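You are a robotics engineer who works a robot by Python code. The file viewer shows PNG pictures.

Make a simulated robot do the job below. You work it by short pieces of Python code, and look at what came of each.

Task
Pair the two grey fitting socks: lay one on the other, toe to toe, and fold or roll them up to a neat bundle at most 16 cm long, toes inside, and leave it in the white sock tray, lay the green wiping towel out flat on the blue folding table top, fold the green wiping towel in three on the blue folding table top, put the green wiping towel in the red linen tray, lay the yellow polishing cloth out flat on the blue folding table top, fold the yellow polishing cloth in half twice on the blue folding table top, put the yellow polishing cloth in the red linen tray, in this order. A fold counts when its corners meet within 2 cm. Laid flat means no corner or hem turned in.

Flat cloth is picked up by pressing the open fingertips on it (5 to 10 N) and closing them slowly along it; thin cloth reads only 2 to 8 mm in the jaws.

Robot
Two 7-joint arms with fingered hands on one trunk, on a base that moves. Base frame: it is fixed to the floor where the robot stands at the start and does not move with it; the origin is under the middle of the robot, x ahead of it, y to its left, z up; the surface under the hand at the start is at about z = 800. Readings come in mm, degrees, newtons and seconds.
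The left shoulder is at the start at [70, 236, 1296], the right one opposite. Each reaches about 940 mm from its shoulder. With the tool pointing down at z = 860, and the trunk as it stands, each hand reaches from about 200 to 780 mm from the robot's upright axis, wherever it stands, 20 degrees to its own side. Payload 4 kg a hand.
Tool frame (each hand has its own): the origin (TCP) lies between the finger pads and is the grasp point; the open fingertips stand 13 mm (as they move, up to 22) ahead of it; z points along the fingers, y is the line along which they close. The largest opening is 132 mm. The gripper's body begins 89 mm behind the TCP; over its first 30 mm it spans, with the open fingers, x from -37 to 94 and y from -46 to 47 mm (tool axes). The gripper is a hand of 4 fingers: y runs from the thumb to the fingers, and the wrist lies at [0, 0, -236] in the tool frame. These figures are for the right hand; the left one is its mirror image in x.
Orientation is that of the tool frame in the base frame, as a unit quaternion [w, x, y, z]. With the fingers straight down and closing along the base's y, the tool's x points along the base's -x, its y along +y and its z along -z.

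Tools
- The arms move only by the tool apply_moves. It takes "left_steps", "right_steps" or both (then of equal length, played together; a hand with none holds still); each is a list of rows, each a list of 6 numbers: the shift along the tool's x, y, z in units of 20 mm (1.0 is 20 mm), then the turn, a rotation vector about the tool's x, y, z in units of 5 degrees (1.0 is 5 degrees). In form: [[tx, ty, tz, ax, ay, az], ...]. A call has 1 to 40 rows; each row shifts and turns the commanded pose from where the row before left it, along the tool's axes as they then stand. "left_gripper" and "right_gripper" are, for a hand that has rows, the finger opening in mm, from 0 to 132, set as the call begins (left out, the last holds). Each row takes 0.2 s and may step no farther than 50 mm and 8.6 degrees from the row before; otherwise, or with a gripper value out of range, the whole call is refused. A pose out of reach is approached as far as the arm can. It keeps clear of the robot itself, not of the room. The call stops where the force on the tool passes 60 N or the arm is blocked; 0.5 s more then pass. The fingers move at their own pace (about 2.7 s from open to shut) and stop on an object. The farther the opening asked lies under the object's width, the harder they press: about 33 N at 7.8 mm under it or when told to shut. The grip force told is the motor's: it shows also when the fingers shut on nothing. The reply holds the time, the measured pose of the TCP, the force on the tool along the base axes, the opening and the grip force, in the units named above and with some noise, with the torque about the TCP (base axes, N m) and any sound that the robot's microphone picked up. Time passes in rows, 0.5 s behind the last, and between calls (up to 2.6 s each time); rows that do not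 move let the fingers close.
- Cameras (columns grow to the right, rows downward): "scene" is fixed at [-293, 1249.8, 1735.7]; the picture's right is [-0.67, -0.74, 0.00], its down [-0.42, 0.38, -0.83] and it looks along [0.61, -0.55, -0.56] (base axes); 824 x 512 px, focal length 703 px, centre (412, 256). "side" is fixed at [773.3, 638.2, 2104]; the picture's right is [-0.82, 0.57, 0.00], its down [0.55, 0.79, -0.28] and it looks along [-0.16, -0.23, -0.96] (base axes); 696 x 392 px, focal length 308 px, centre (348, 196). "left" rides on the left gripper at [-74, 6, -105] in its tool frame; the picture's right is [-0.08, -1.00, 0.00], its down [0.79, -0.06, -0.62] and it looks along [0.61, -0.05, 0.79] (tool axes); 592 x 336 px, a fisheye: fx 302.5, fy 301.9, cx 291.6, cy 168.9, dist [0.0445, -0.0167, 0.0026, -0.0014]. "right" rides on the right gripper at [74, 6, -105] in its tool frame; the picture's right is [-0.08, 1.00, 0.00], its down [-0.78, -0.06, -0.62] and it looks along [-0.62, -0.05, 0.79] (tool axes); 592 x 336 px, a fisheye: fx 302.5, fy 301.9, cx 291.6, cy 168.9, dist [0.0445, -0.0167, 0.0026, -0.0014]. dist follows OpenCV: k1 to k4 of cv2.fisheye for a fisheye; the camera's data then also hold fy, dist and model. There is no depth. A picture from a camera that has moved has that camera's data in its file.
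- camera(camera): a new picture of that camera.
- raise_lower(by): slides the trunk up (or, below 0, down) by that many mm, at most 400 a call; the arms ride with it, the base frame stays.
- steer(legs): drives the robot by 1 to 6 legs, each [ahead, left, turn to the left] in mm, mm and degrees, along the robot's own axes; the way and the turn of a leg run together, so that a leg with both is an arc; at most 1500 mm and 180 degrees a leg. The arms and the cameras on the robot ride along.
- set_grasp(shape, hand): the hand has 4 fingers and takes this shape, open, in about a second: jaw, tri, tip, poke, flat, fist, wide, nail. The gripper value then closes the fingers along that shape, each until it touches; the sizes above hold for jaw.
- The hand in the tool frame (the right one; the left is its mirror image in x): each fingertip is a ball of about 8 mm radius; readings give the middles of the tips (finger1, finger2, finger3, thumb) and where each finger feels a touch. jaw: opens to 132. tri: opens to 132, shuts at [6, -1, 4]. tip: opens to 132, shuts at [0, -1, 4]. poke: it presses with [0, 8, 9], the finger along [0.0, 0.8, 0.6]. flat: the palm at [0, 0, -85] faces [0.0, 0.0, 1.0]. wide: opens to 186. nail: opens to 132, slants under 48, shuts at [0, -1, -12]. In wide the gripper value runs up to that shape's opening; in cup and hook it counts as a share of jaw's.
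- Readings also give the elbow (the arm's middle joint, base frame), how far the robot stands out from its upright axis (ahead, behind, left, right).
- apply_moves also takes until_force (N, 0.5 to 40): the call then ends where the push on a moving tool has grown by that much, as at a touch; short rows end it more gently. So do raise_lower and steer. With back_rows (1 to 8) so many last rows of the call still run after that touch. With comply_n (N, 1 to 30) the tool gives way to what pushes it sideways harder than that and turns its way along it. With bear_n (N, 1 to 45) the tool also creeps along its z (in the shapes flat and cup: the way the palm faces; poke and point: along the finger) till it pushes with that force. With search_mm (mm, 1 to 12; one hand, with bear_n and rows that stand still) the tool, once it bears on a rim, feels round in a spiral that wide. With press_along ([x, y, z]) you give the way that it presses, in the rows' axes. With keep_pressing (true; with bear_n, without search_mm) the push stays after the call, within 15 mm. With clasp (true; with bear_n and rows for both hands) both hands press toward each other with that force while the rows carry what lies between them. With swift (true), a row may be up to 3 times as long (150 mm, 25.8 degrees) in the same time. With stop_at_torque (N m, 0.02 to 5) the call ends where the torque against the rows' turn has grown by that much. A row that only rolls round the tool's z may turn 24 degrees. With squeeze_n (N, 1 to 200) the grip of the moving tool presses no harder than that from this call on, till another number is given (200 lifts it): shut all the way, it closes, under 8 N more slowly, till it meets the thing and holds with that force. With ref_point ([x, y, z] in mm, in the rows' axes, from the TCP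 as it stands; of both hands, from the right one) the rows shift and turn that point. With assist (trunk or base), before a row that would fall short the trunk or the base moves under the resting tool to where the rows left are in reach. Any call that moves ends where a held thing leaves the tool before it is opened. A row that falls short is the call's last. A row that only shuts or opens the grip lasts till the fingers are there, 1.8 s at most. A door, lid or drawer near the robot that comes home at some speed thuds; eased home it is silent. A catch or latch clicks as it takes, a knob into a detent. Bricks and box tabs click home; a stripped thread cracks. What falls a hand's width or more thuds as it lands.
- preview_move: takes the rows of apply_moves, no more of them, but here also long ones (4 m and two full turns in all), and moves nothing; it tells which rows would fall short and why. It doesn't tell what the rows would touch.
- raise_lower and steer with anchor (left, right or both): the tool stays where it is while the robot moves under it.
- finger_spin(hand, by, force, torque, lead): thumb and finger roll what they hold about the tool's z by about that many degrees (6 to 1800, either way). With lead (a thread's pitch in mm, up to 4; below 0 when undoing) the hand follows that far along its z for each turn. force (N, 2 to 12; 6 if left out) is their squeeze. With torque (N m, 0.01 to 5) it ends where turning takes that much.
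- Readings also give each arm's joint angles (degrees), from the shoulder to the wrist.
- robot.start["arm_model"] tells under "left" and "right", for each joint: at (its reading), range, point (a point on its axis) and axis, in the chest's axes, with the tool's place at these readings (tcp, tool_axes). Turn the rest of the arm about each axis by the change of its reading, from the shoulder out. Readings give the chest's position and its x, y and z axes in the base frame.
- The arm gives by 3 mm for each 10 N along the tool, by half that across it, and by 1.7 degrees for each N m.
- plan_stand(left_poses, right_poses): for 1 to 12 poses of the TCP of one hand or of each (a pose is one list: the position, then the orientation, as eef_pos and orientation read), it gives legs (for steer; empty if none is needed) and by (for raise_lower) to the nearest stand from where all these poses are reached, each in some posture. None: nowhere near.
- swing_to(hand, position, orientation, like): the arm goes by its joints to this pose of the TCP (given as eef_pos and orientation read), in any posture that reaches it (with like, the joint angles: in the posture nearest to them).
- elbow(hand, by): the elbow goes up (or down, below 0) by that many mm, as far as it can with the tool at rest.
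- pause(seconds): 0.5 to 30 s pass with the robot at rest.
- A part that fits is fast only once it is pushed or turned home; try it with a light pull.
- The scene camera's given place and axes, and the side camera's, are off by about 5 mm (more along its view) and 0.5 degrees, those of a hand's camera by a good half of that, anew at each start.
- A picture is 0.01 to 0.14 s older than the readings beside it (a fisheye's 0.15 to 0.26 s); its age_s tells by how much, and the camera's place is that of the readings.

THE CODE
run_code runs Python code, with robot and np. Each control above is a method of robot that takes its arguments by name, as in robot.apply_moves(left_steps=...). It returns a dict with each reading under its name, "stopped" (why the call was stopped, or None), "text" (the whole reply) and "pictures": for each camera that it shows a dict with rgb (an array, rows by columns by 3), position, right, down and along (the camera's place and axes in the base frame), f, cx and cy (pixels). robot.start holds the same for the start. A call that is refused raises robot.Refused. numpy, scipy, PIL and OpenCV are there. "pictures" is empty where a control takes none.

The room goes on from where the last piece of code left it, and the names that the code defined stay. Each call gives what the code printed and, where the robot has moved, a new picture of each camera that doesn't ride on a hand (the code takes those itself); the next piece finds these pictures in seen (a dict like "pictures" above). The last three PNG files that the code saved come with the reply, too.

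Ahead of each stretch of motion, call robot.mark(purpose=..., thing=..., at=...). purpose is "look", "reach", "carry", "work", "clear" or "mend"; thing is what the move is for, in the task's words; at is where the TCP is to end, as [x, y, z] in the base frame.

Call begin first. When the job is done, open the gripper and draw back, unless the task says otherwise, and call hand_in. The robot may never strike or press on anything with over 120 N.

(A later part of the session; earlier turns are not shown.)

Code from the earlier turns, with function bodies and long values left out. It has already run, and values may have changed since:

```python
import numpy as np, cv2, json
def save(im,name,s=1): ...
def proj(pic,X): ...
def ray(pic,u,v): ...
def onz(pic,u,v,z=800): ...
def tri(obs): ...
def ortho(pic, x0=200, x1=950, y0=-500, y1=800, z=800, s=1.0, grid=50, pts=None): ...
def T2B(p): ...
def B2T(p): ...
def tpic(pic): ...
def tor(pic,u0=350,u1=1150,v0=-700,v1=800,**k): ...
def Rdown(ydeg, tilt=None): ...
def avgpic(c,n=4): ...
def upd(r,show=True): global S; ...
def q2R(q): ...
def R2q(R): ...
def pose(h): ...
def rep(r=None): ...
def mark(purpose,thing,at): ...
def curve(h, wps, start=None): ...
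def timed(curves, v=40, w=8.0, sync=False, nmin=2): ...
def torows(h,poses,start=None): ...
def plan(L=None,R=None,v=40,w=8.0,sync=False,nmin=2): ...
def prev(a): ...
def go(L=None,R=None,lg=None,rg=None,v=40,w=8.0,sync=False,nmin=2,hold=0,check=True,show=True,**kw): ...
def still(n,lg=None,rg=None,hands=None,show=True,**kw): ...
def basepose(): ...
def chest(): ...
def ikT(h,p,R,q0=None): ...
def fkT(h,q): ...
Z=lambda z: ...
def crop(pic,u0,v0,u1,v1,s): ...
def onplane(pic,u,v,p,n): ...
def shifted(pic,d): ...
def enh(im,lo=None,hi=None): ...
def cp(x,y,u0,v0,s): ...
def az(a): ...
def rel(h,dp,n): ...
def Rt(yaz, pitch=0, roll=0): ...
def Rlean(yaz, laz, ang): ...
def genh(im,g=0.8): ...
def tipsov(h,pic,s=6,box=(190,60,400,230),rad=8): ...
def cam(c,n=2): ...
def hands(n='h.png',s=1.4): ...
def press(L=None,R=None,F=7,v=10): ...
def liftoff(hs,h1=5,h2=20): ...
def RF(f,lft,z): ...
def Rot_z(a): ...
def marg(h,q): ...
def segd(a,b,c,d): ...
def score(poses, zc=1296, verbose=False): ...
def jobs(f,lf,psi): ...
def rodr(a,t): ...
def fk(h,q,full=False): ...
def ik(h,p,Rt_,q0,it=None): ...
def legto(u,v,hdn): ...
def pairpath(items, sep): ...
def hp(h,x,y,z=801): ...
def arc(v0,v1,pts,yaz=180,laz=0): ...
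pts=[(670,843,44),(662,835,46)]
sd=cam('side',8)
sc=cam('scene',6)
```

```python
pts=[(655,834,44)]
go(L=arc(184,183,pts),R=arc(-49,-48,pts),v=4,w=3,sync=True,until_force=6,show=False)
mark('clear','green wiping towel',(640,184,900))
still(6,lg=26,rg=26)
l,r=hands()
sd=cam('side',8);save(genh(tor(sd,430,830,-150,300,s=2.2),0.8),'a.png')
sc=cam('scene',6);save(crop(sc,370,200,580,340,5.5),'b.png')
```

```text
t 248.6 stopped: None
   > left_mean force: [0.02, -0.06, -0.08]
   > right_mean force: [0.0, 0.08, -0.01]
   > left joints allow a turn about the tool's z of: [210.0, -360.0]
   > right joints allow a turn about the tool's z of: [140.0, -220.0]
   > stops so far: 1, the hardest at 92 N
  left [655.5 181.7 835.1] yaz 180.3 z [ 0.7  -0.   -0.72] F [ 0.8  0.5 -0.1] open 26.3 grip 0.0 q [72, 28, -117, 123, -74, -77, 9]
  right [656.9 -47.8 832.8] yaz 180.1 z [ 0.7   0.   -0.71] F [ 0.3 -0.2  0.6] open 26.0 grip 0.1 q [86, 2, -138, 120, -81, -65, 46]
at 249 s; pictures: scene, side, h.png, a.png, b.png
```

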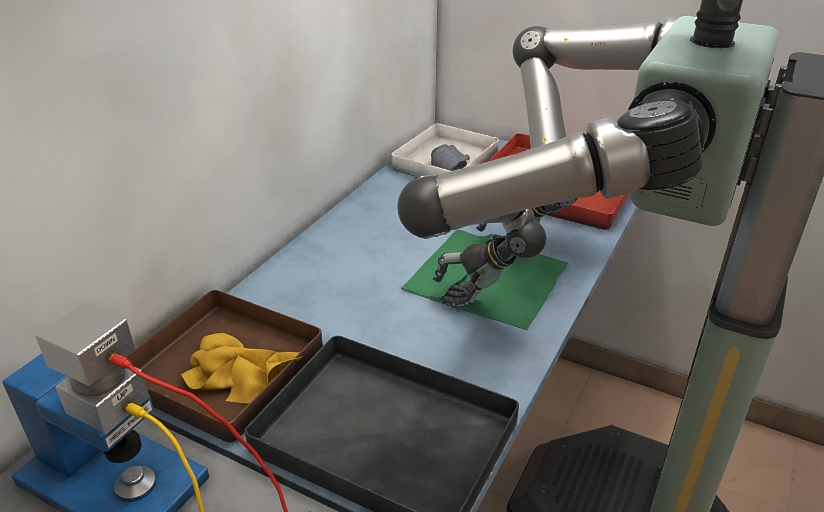

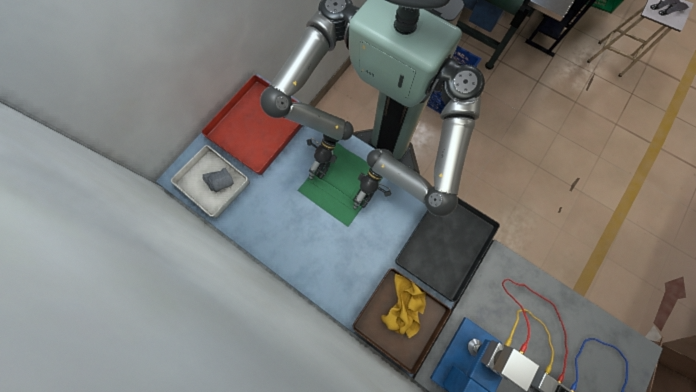

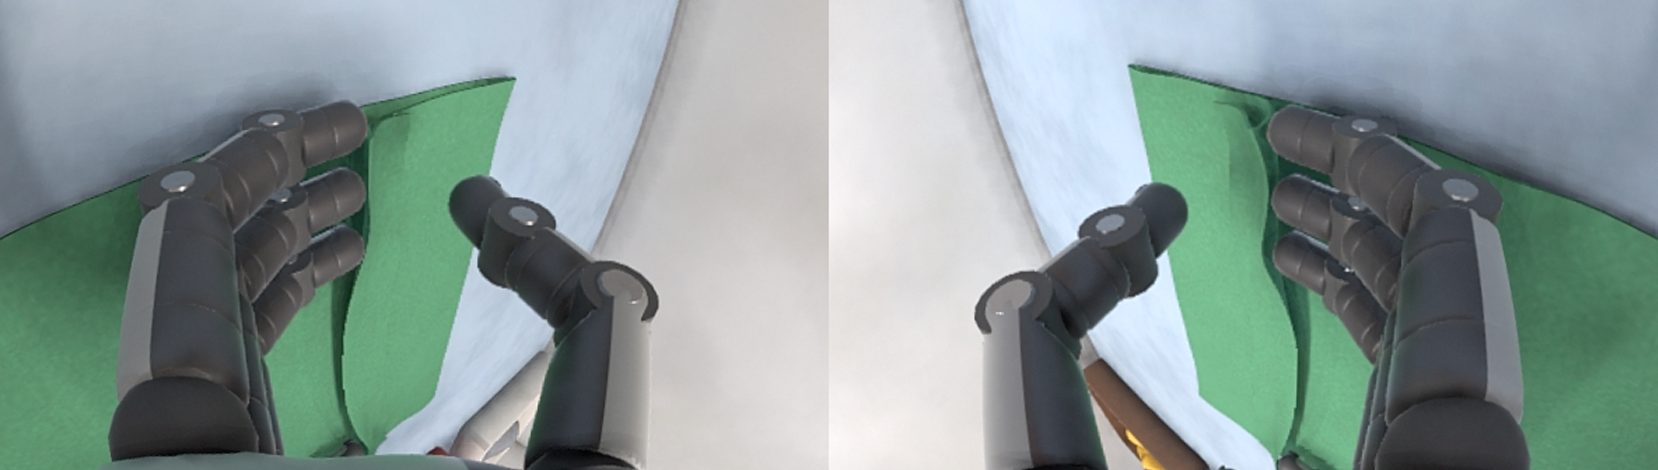

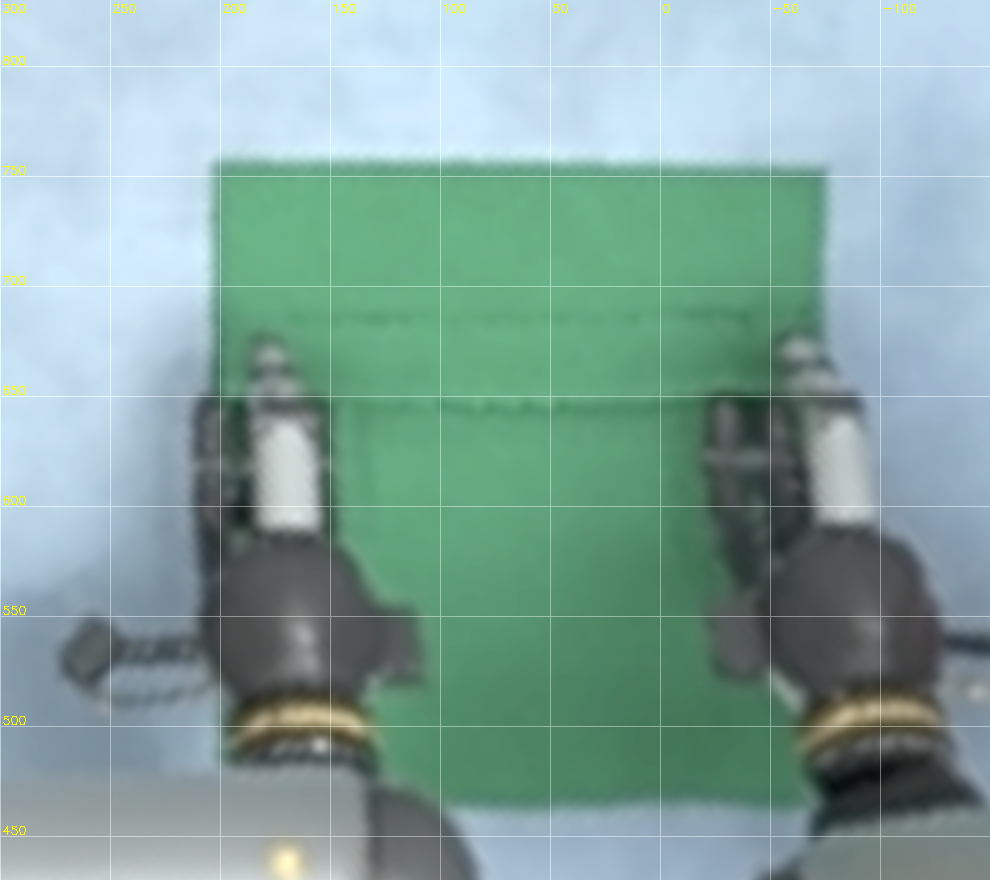

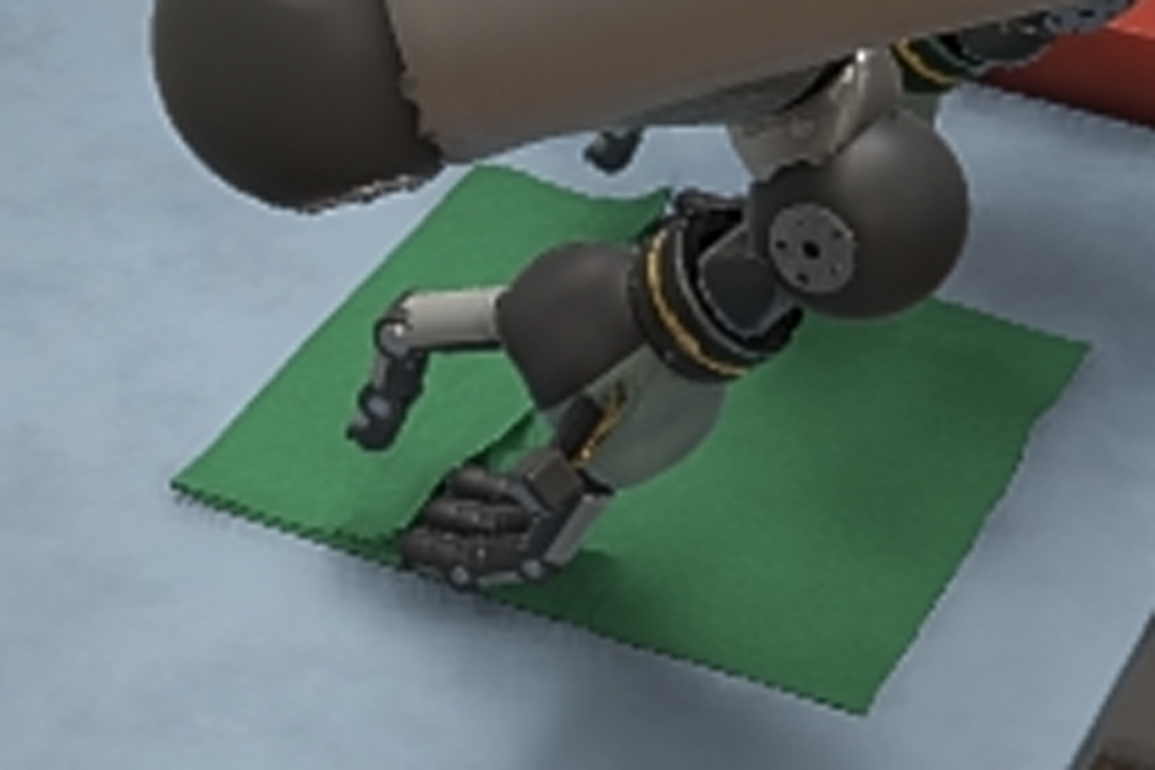

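```python
mark('mend','green wiping towel',(611,183,816))
pts=[(642,843,37),(618,850,14),(610,845,0)]
go(L=arc(182,183,pts),R=arc(-48,-54,pts),lg=33,rg=33,v=15,w=6,sync=True)
l,r=hands()
sd=cam('side',8);save(genh(tor(sd,430,830,-150,300,s=2.2),0.8),'a.png')
sc=cam('scene',6);save(crop(sc,370,200,580,340,5.5),'b.png')
```

```text
t 251.4 stopped: None
   > left joints allow a turn about the tool's z of: [170.0, -180.0]
   > right joints allow a turn about the tool's z of: [180.0, -180.0]
   > stops so far: 1, the hardest at 92 N
  left [610.7 183.4 845.2] yaz 180.0 z [-0.01  0.   -1.  ] F [-0.5 -0.1 -0.4] open 32.3 grip 0.2 q [86, 31, -111, 116, -70, -13, -7]
  right [608.4 -54.6 843.9] yaz 180.0 z [-0.01  0.01 -1.  ] F [-0.2 -0.6 -0.5] open 32.9 grip 0.0 q [93, 26, -120, 116, -62, -9, -2]
at 251 s; pictures: scene, side, h.png, a.png, b.png
```

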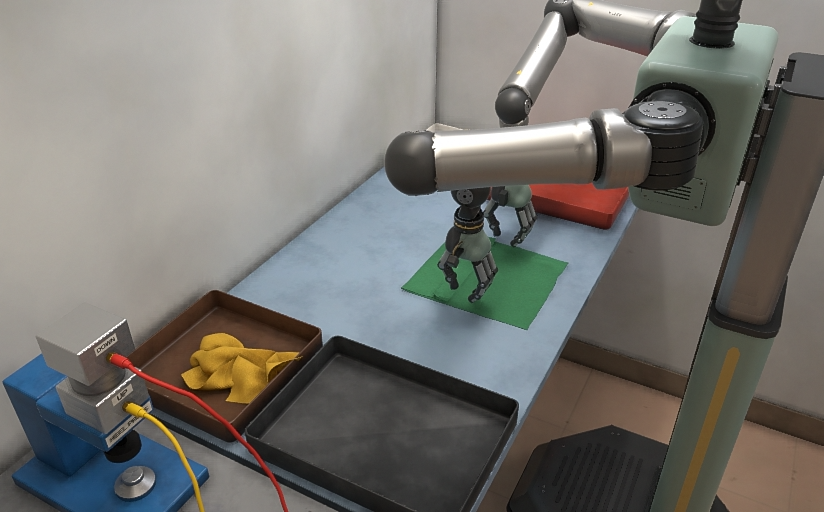

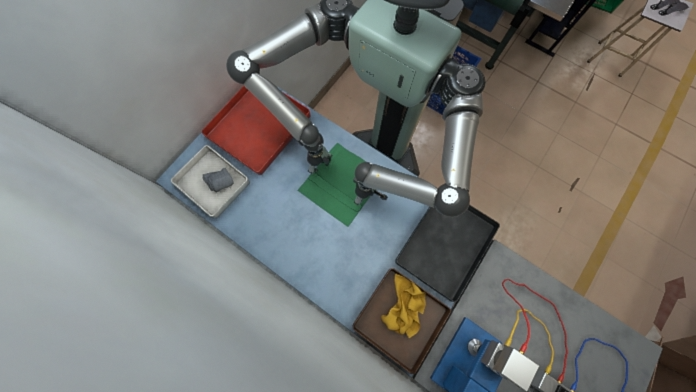

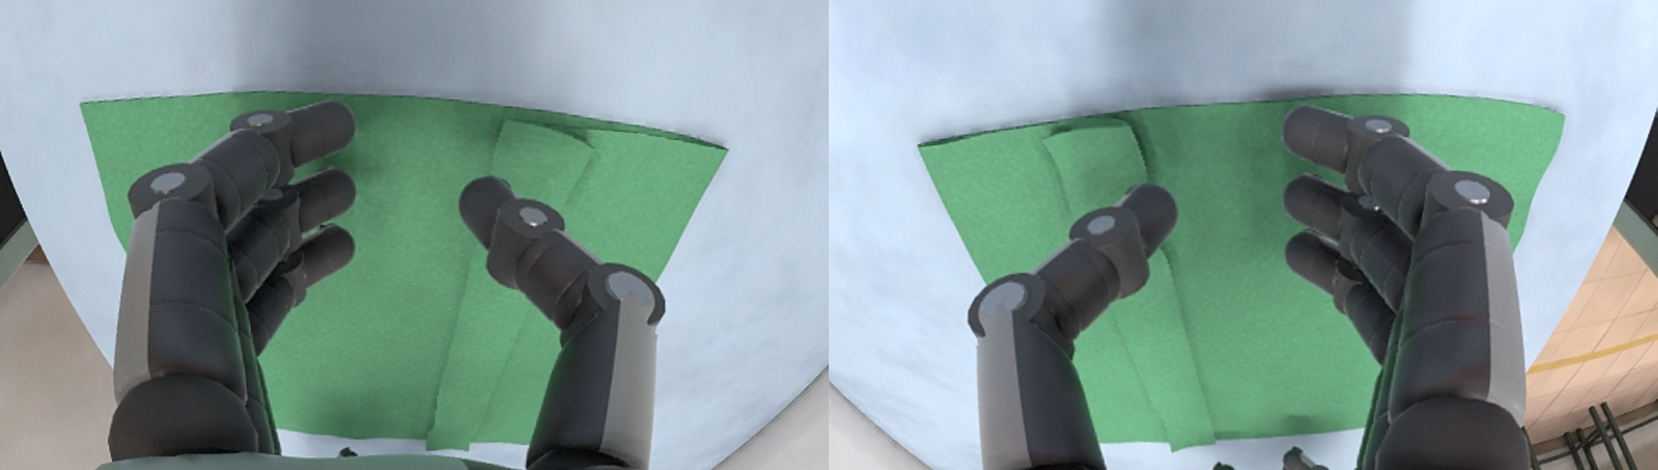

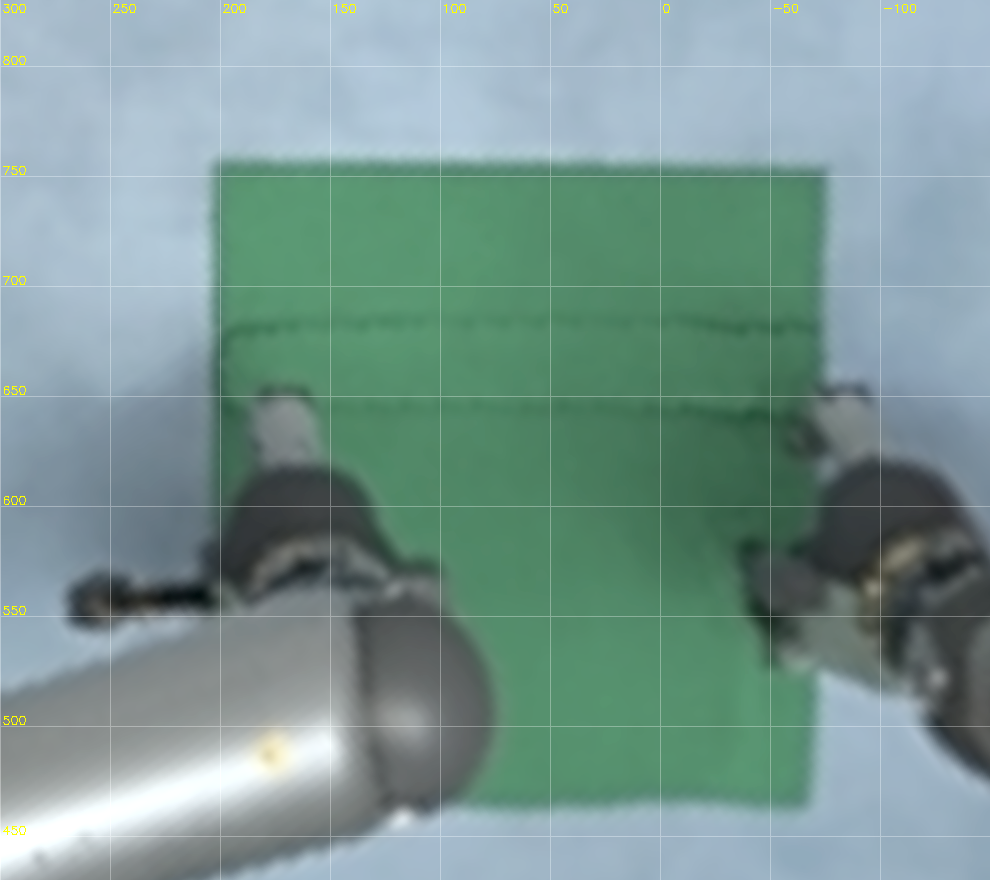

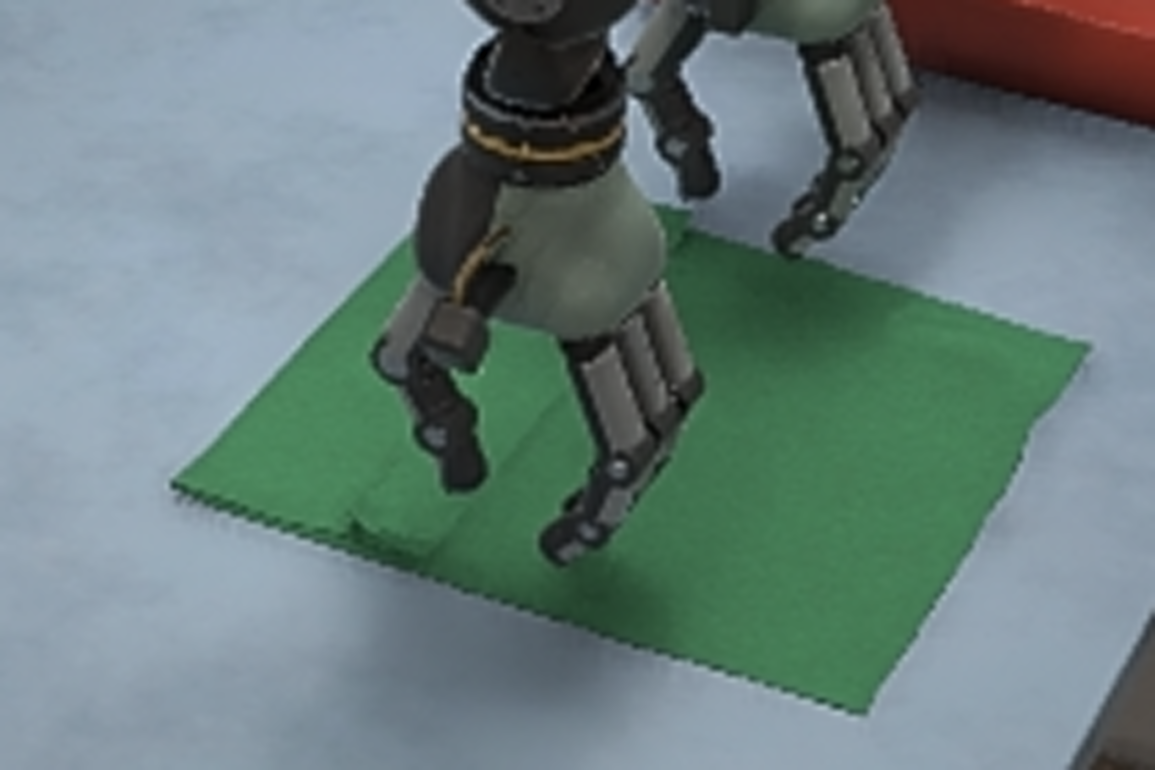

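```python
print('L near',hp('l',80,103),'crease',hp('l',728,149,803),'crest',hp('l',503,121,806),hp('l',492,170,806),'hem',hp('l',595,147,808),'side edge',hp('l',400,97))
print('R near',hp('r',1565,114),'crease',hp('r',918,145,803),'crest',hp('r',1133,122,808),hp('r',1148,175,808),'hem',hp('r',1043,139,808),'side edge',hp('r',1240,101))
```

```text
L near [464.26463811 200.86265324 801.        ] crease [756.62127556 201.6615577  803.        ] crest [645.58475462 198.85353289 806.        ] [645.14792487 177.64775506 806.        ] hem [684.44934055 193.71681402 808.        ] side edge [606.80738294 202.83367177 801.        ]
R near [462.28469151 -65.61091937 801.        ] crease [751.62944377 -74.53629019 803.        ] crest [646.4250899  -70.41692478 808.        ] [645.11392839 -47.59853344 808.        ] hem [683.88336302 -68.48281455 808.        ] side edge [607.12312281 -71.92742706 801.        ]
at 251 s; pictures: none, as the robot has not moved
```

```python
mark('reach','green wiping towel',(610,185,816))
press(L=((610,185,819),Rdown(180)),R=((608,-54,819),Rdown(180)),F=6)
l,r=hands('h0.png')
mark('work','green wiping towel',(610,185,816))
still(10,lg=0,rg=0,bear_n=6,squeeze_n=7)
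l,r=hands()
sd=cam('side',8);save(genh(tor(sd,430,830,-150,300,s=2.2),0.8),'a.png')
```

```text
t 255.2 stopped: None
   > left_mean force: [0.07, 0.96, 5.3]
   > right_mean force: [0.05, -0.05, 5.41]
   > left joints allow a turn about the tool's z of: [170.0, -180.0]
   > right joints allow a turn about the tool's z of: [180.0, -170.0]
   > stops so far: 1, the hardest at 92 N
  left [609.3 183.3 814.4] yaz 179.7 z [ 0.01 -0.   -1.  ] F [0.7 1.2 7.5] open 33.6 grip 0.1 q [83, 30, -113, 113, -68, -16, -10]
  right [608.7 -54.1 814.9] yaz 180.0 z [-0.   -0.01 -1.  ] F [-1.  -0.1  7.4] open 33.5 grip 0.0 q [90, 24, -122, 112, -60, -12, -4]
left torque in tool axes [-0.07  0.03 -0.  ]
right torque in tool axes [-0.06 -0.06 -0.01]
t 257.7 stopped: None
   > left_mean force: [0.05, 0.02, 5.76]
   > right_mean force: [0.05, -0.18, 6.27]
   > left joints allow a turn about the tool's z of: [170.0, -180.0]
   > right joints allow a turn about the tool's z of: [180.0, -170.0]
   > stops so far: 1, the hardest at 92 N
  left [608.9 182.9 814.4] yaz 179.7 z [ 0.01 -0.   -1.  ] F [-0.3 -0.3  3.7] open 0.1 grip 7.0 q [83, 30, -113, 113, -68, -16, -10]
  right [609.1 -53.5 815.5] yaz 180.0 z [-0.   -0.01 -1.  ] F [ 0.1 -0.1  5. ] open 0.0 grip 7.4 q [90, 24, -122, 113, -61, -12, -4]
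at 258 s; pictures: scene, side, h0.png, h.png, a.png
```

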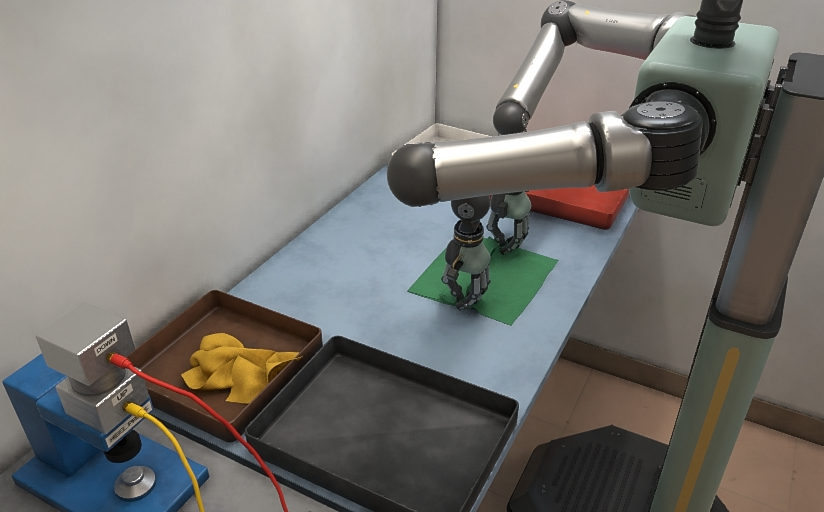

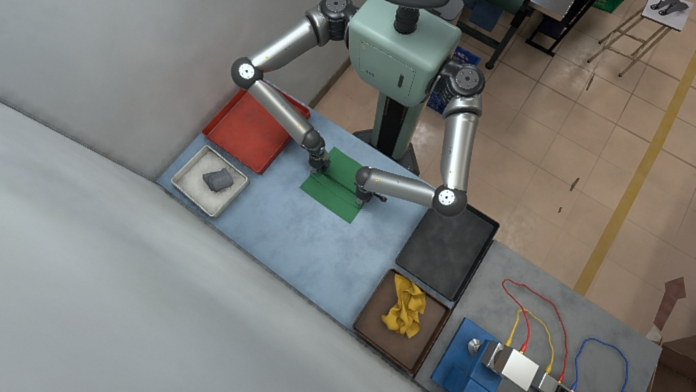

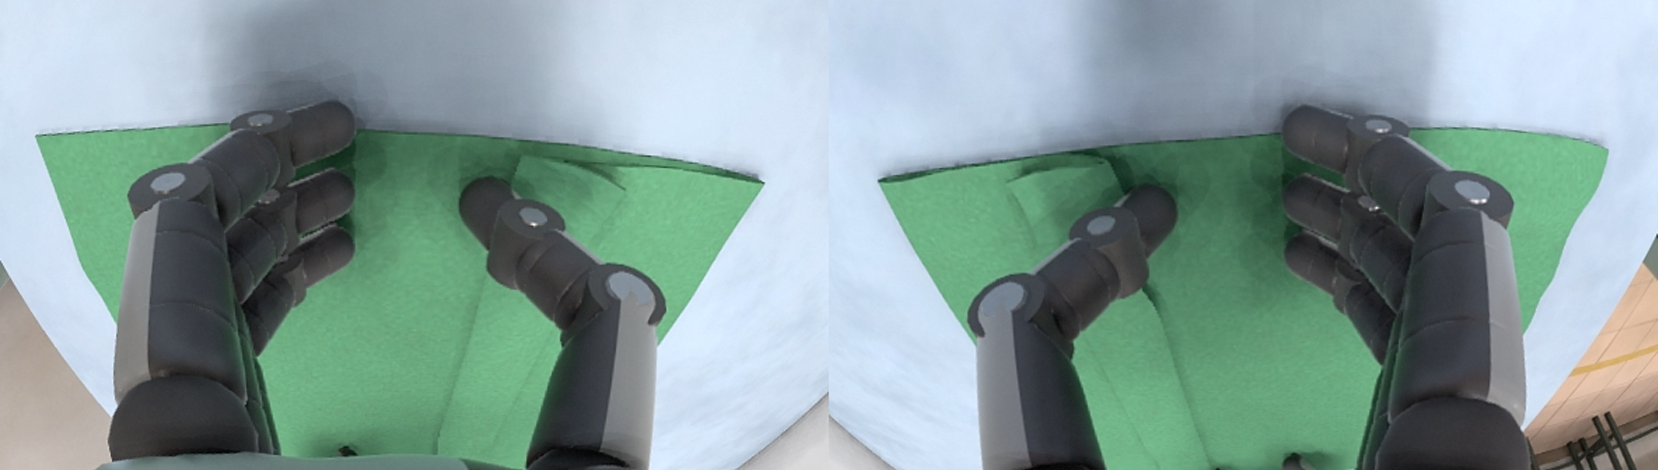

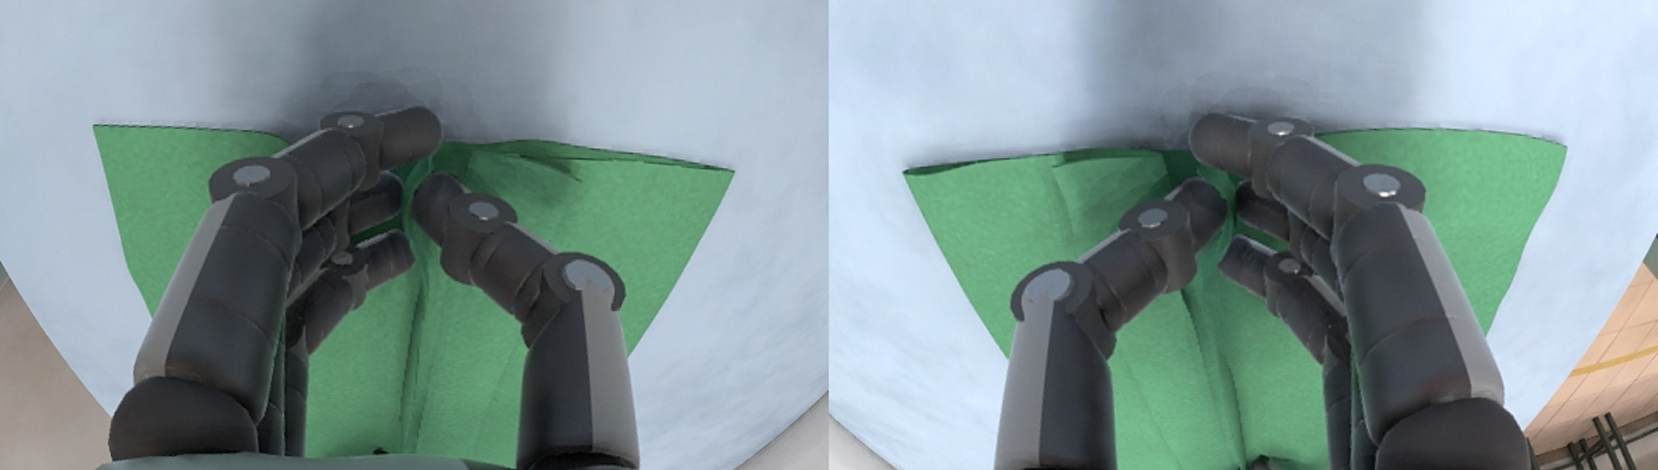

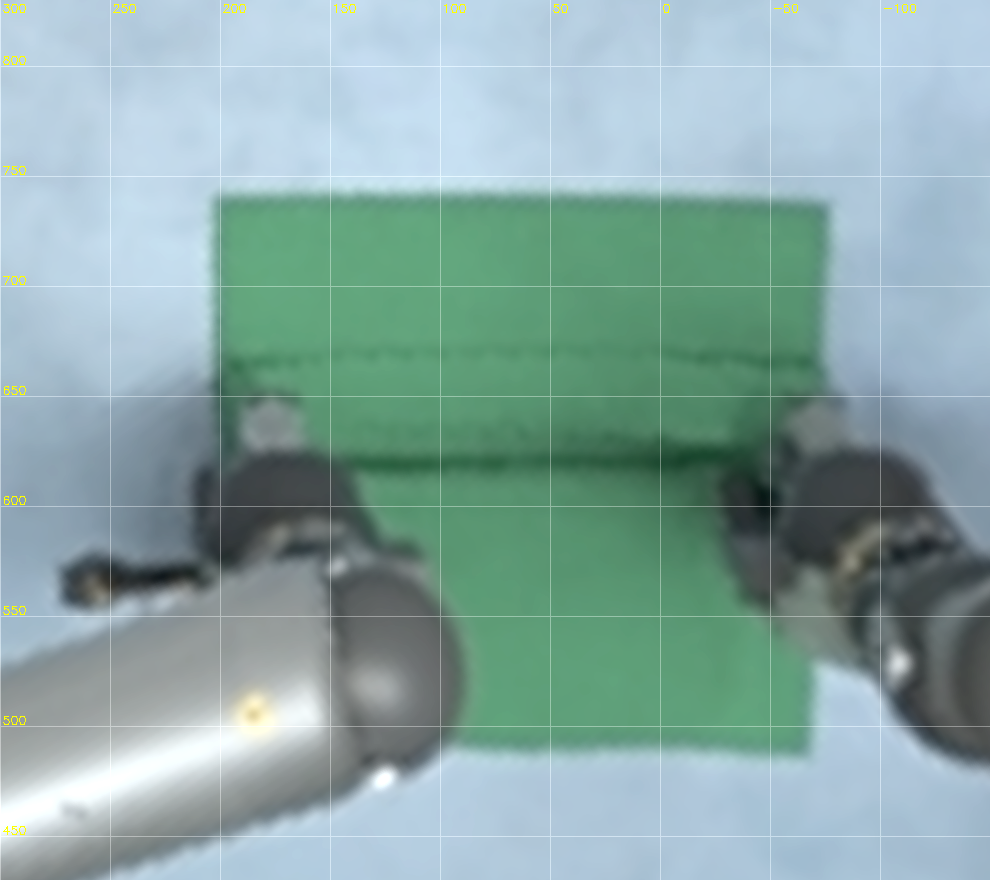

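```python
still(2,lg=0,rg=0,squeeze_n=11,show=False)
liftoff(['left','right'])
mark('work','green wiping towel',(700,184,1125))
pts=[(625,900,0),(665,1000,0),(700,1125,0)]
go(L=arc(184,184,pts),R=arc(-54,-53,pts),v=22,sync=True,hold=4)
l,r=hands()
sc=cam('scene',4);save(crop(sc,330,90,630,350,3.5),'b.png')
```

```text
t 260.9 stopped: None
   > left joints allow a turn about the tool's z of: [170.0, -180.0]
   > right joints allow a turn about the tool's z of: [180.0, -180.0]
   > stops so far: 1, the hardest at 92 N
  left [609.4 182.9 839.1] yaz 179.8 z [ 0.01  0.   -1.  ] F [ 0.1 -1.1 -0.7] open 0.1 grip 11.0 q [85, 31, -111, 116, -70, -14, -8]
  right [608.7 -53.9 838.9] yaz 180.0 z [-0.   -0.01 -1.  ] F [-1.   1.3  0.2] open 0.0 grip 11.3 q [92, 25, -120, 115, -63, -10, -2]
t 264.8 stopped: None
   > left_mean force: [0.54, -1.81, -0.08]
   > right_mean force: [-0.61, 1.96, -0.13]
   > left joints allow a turn about the tool's z of: [170.0, -180.0]
   > right joints allow a turn about the tool's z of: [180.0, -170.0]
   > stops so far: 1, the hardest at 92 N
  left [ 699.6  185.2 1124.8] yaz 180.1 z [-0.   -0.01 -1.  ] F [ 0.5 -1.7 -0.2] open 0.1 grip 10.9 q [131, 26, -118, 108, -71, 32, -12]
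  right [ 699.2  -53.9 1126.7] yaz 180.2 z [ 0. -0. -1.] F [0.2 1.6 0.4] open 0.0 grip 10.8 q [130, 24, -116, 107, -72, 32, -10]
at 267 s; pictures: scene, side, h.png, b.png
```

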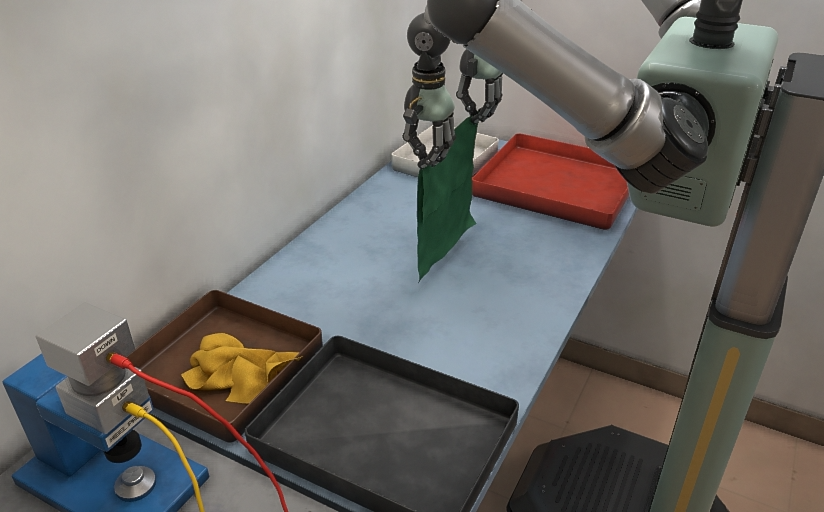

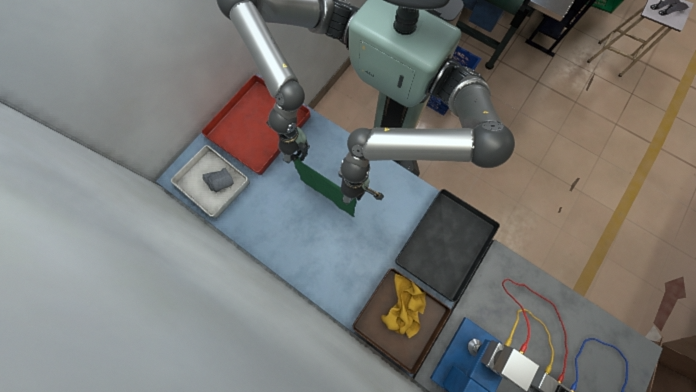

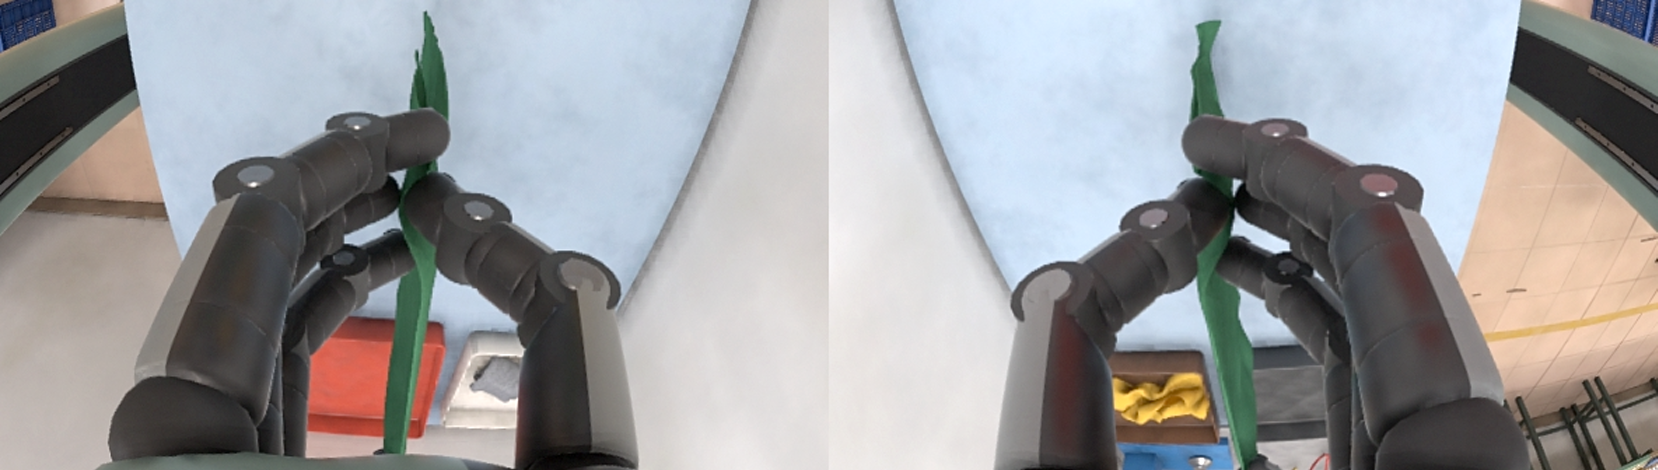

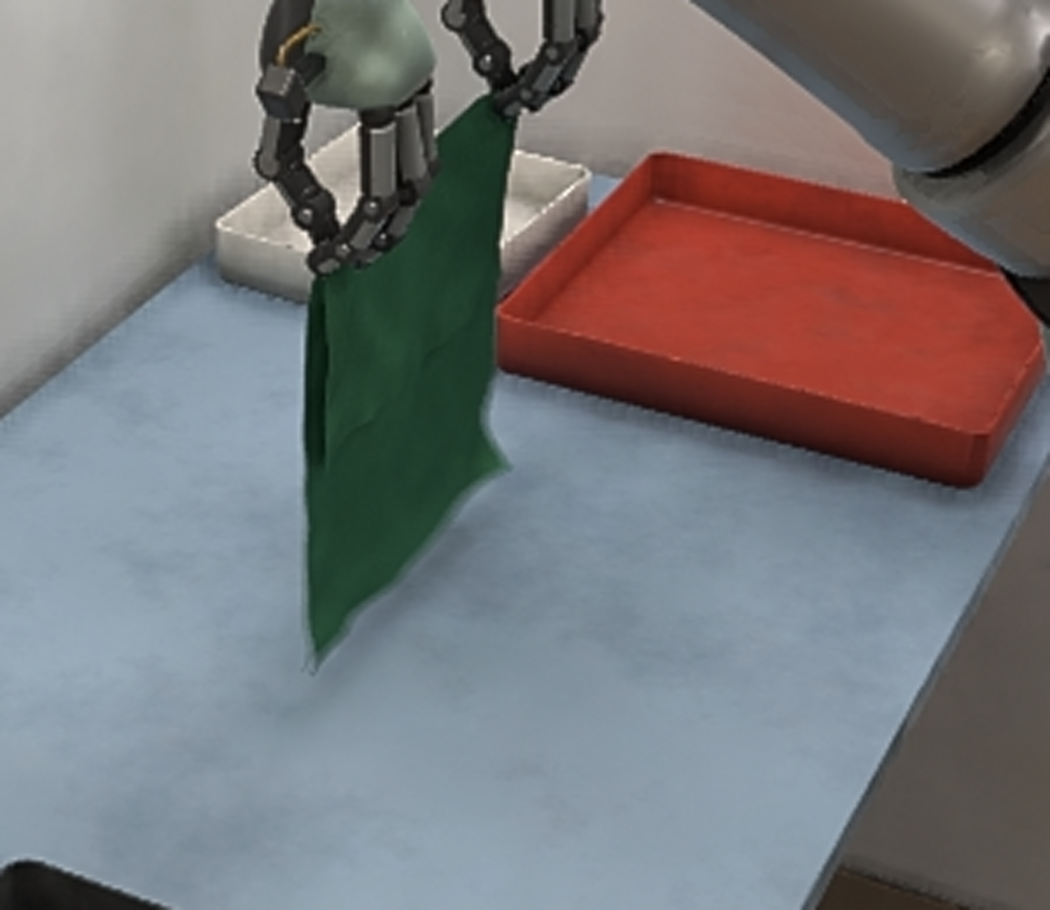

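```python
sc=cam('scene',4);sd=cam('side',6);l=cam('left',3);r=cam('right',3)
save(genh(crop(sc,390,110,510,300,5.5),0.7),'b.png')
save(genh(np.hstack([crop(l,260,0,360,110,6),crop(r,220,0,320,110,6)]),0.7),'h.png')
save(genh(crop(sd,280,140,380,230,10),0.7),'a.png')
```

```text
at 267 s; pictures: b.png, h.png, a.png
```

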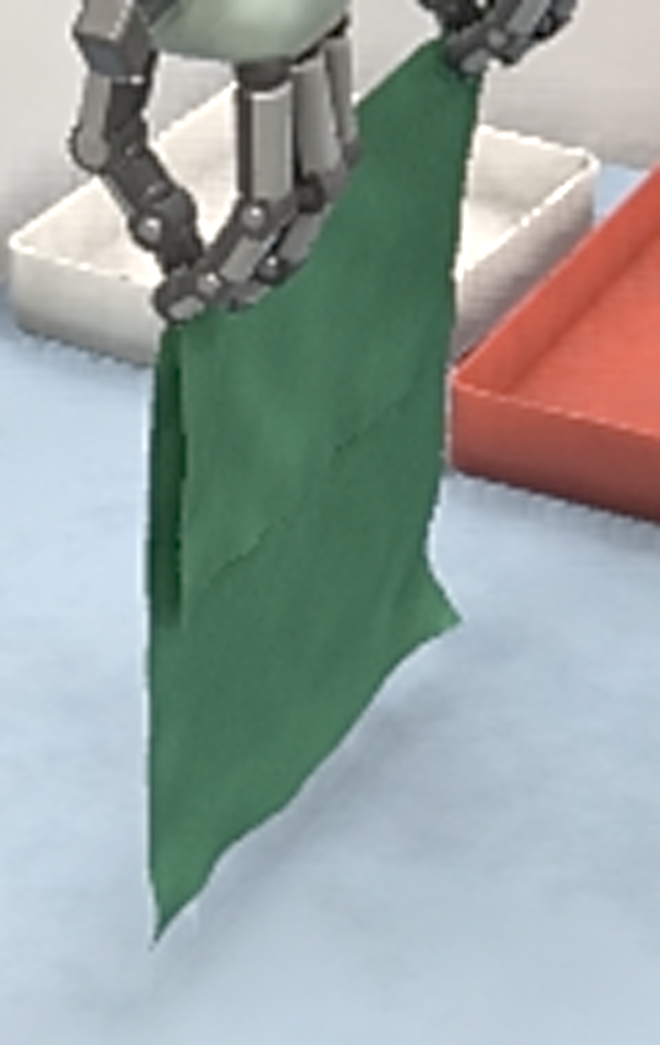

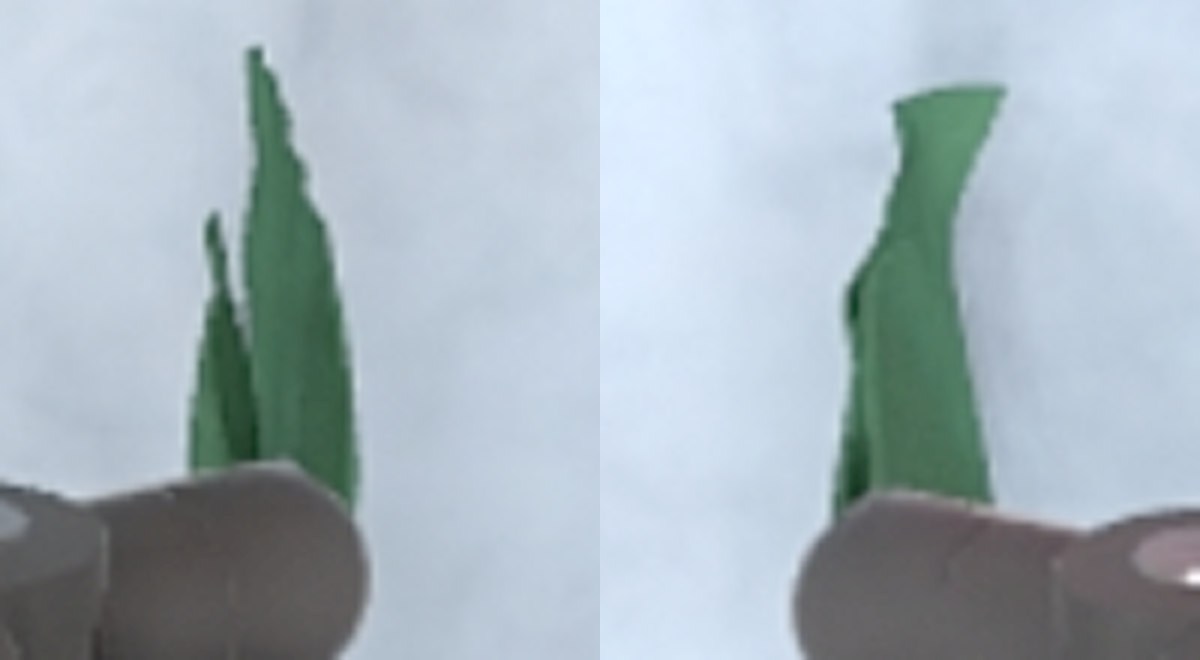

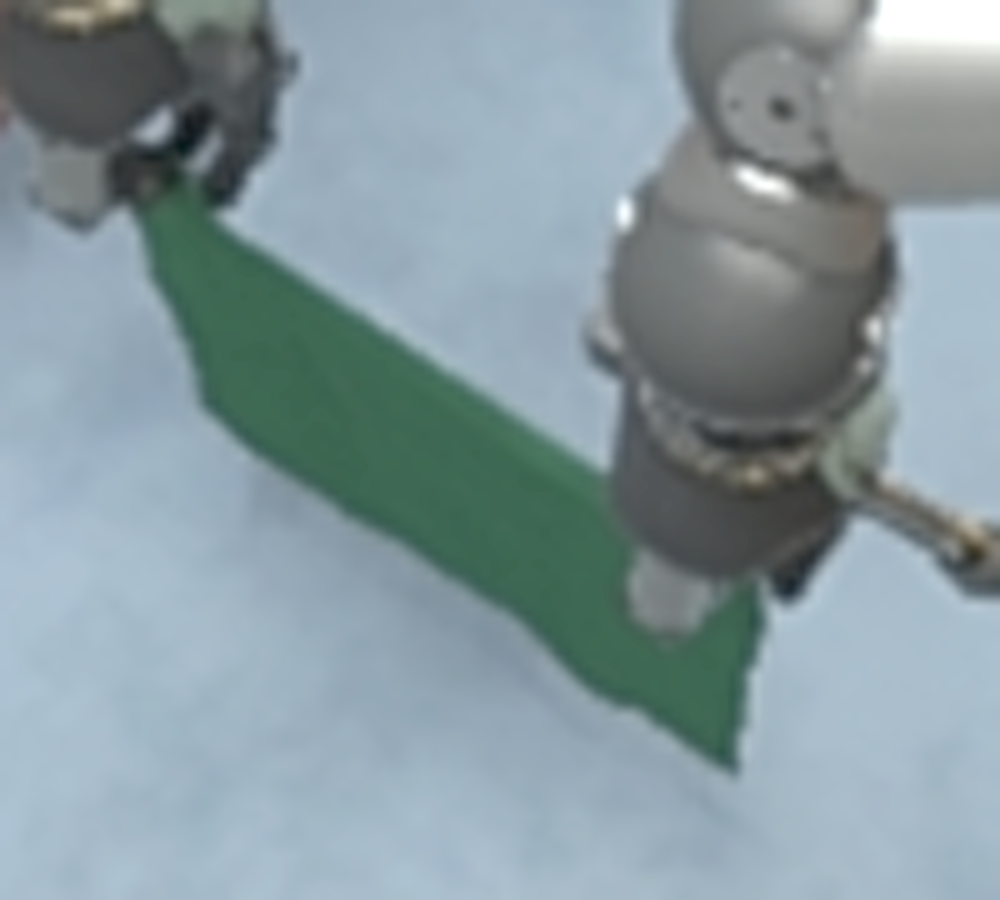

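```python
def T3(*a):
    o=tri(list(a))
    return np.round(B2T(o[0] if isinstance(o,tuple) else o),1)
print('long L',T3((sc,*cp(155,950,390,110,5.5)),(sd,*cp(737,775,280,140,10)),(l,*cp(254,46,260,0,6))))
print('short L',T3((sc,*cp(178,622,390,110,5.5)),(l,*cp(213,211,260,0,6))))
print('long R',T3((sc,*cp(460,622,390,110,5.5)),(r,*cp(1005-600,88,220,0,6))))
print('short hem mid',onplane(tpic(sc),*cp(335,455,390,110,5.5),[695,0,0],np.array([1.,0,0])))
print('long hem mid',onplane(tpic(sc),*cp(335,755,390,110,5.5),[703,0,0],np.array([1.,0,0])))
print('crest mid',onplane(tpic(sc),*cp(380,88,390,110,5.5),[703,0,0],np.array([1.,0,0])))
```

```text
long L [712.8 202.4 833.6]
short L [702.7 202.  987.8]
long R [702.5 -65.8 842.8]
short hem mid [ 695.           82.62084797 1001.23931751]
long hem mid [703.          54.33683451 842.42787796]
crest mid [ 703.           35.67455834 1134.33717204]
at 267 s; pictures: none, as the robot has not moved
```

```python
mark('work','green wiping towel',(826,184,952))
pts=[(676,1112,0),(686,1096,0),(706,1076,0),(760,1021,0),(826,954,0)]
go(L=[((690,184,1122),Rdown(180))]+arc(184,184,pts),R=[((690,-53,1122),Rdown(180))]+arc(-53,-53,pts),v=11,sync=True,hold=1)
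l,r=hands()
sc=cam('scene',4);save(crop(sc,330,130,560,330,4.5),'b.png')
sd=cam('side',8);save(genh(tor(sd,560,960,-150,300,s=2.2),0.8),'a.png')
```

```text
t 272.6 stopped: None
   > left joints allow a turn about the tool's z of: [150.0, -210.0]
   > right joints allow a turn about the tool's z of: [210.0, -160.0]
   > stops so far: 1, the hardest at 92 N
  left [825.4 184.8 953. ] yaz 180.2 z [ 0.    0.01 -1.  ] F [ 0.6 -0.3  0.3] open 0.1 grip 11.2 q [107, 13, -128, 76, -61, 24, -27]
  right [825.3 -51.1 952.5] yaz 180.2 z [ 0. -0. -1.] F [-0.2  0.7  0. ] open 0.0 grip 11.3 q [107, 12, -126, 75, -62, 24, -26]
at 273 s; pictures: scene, side, h.png, b.png, a.png
```

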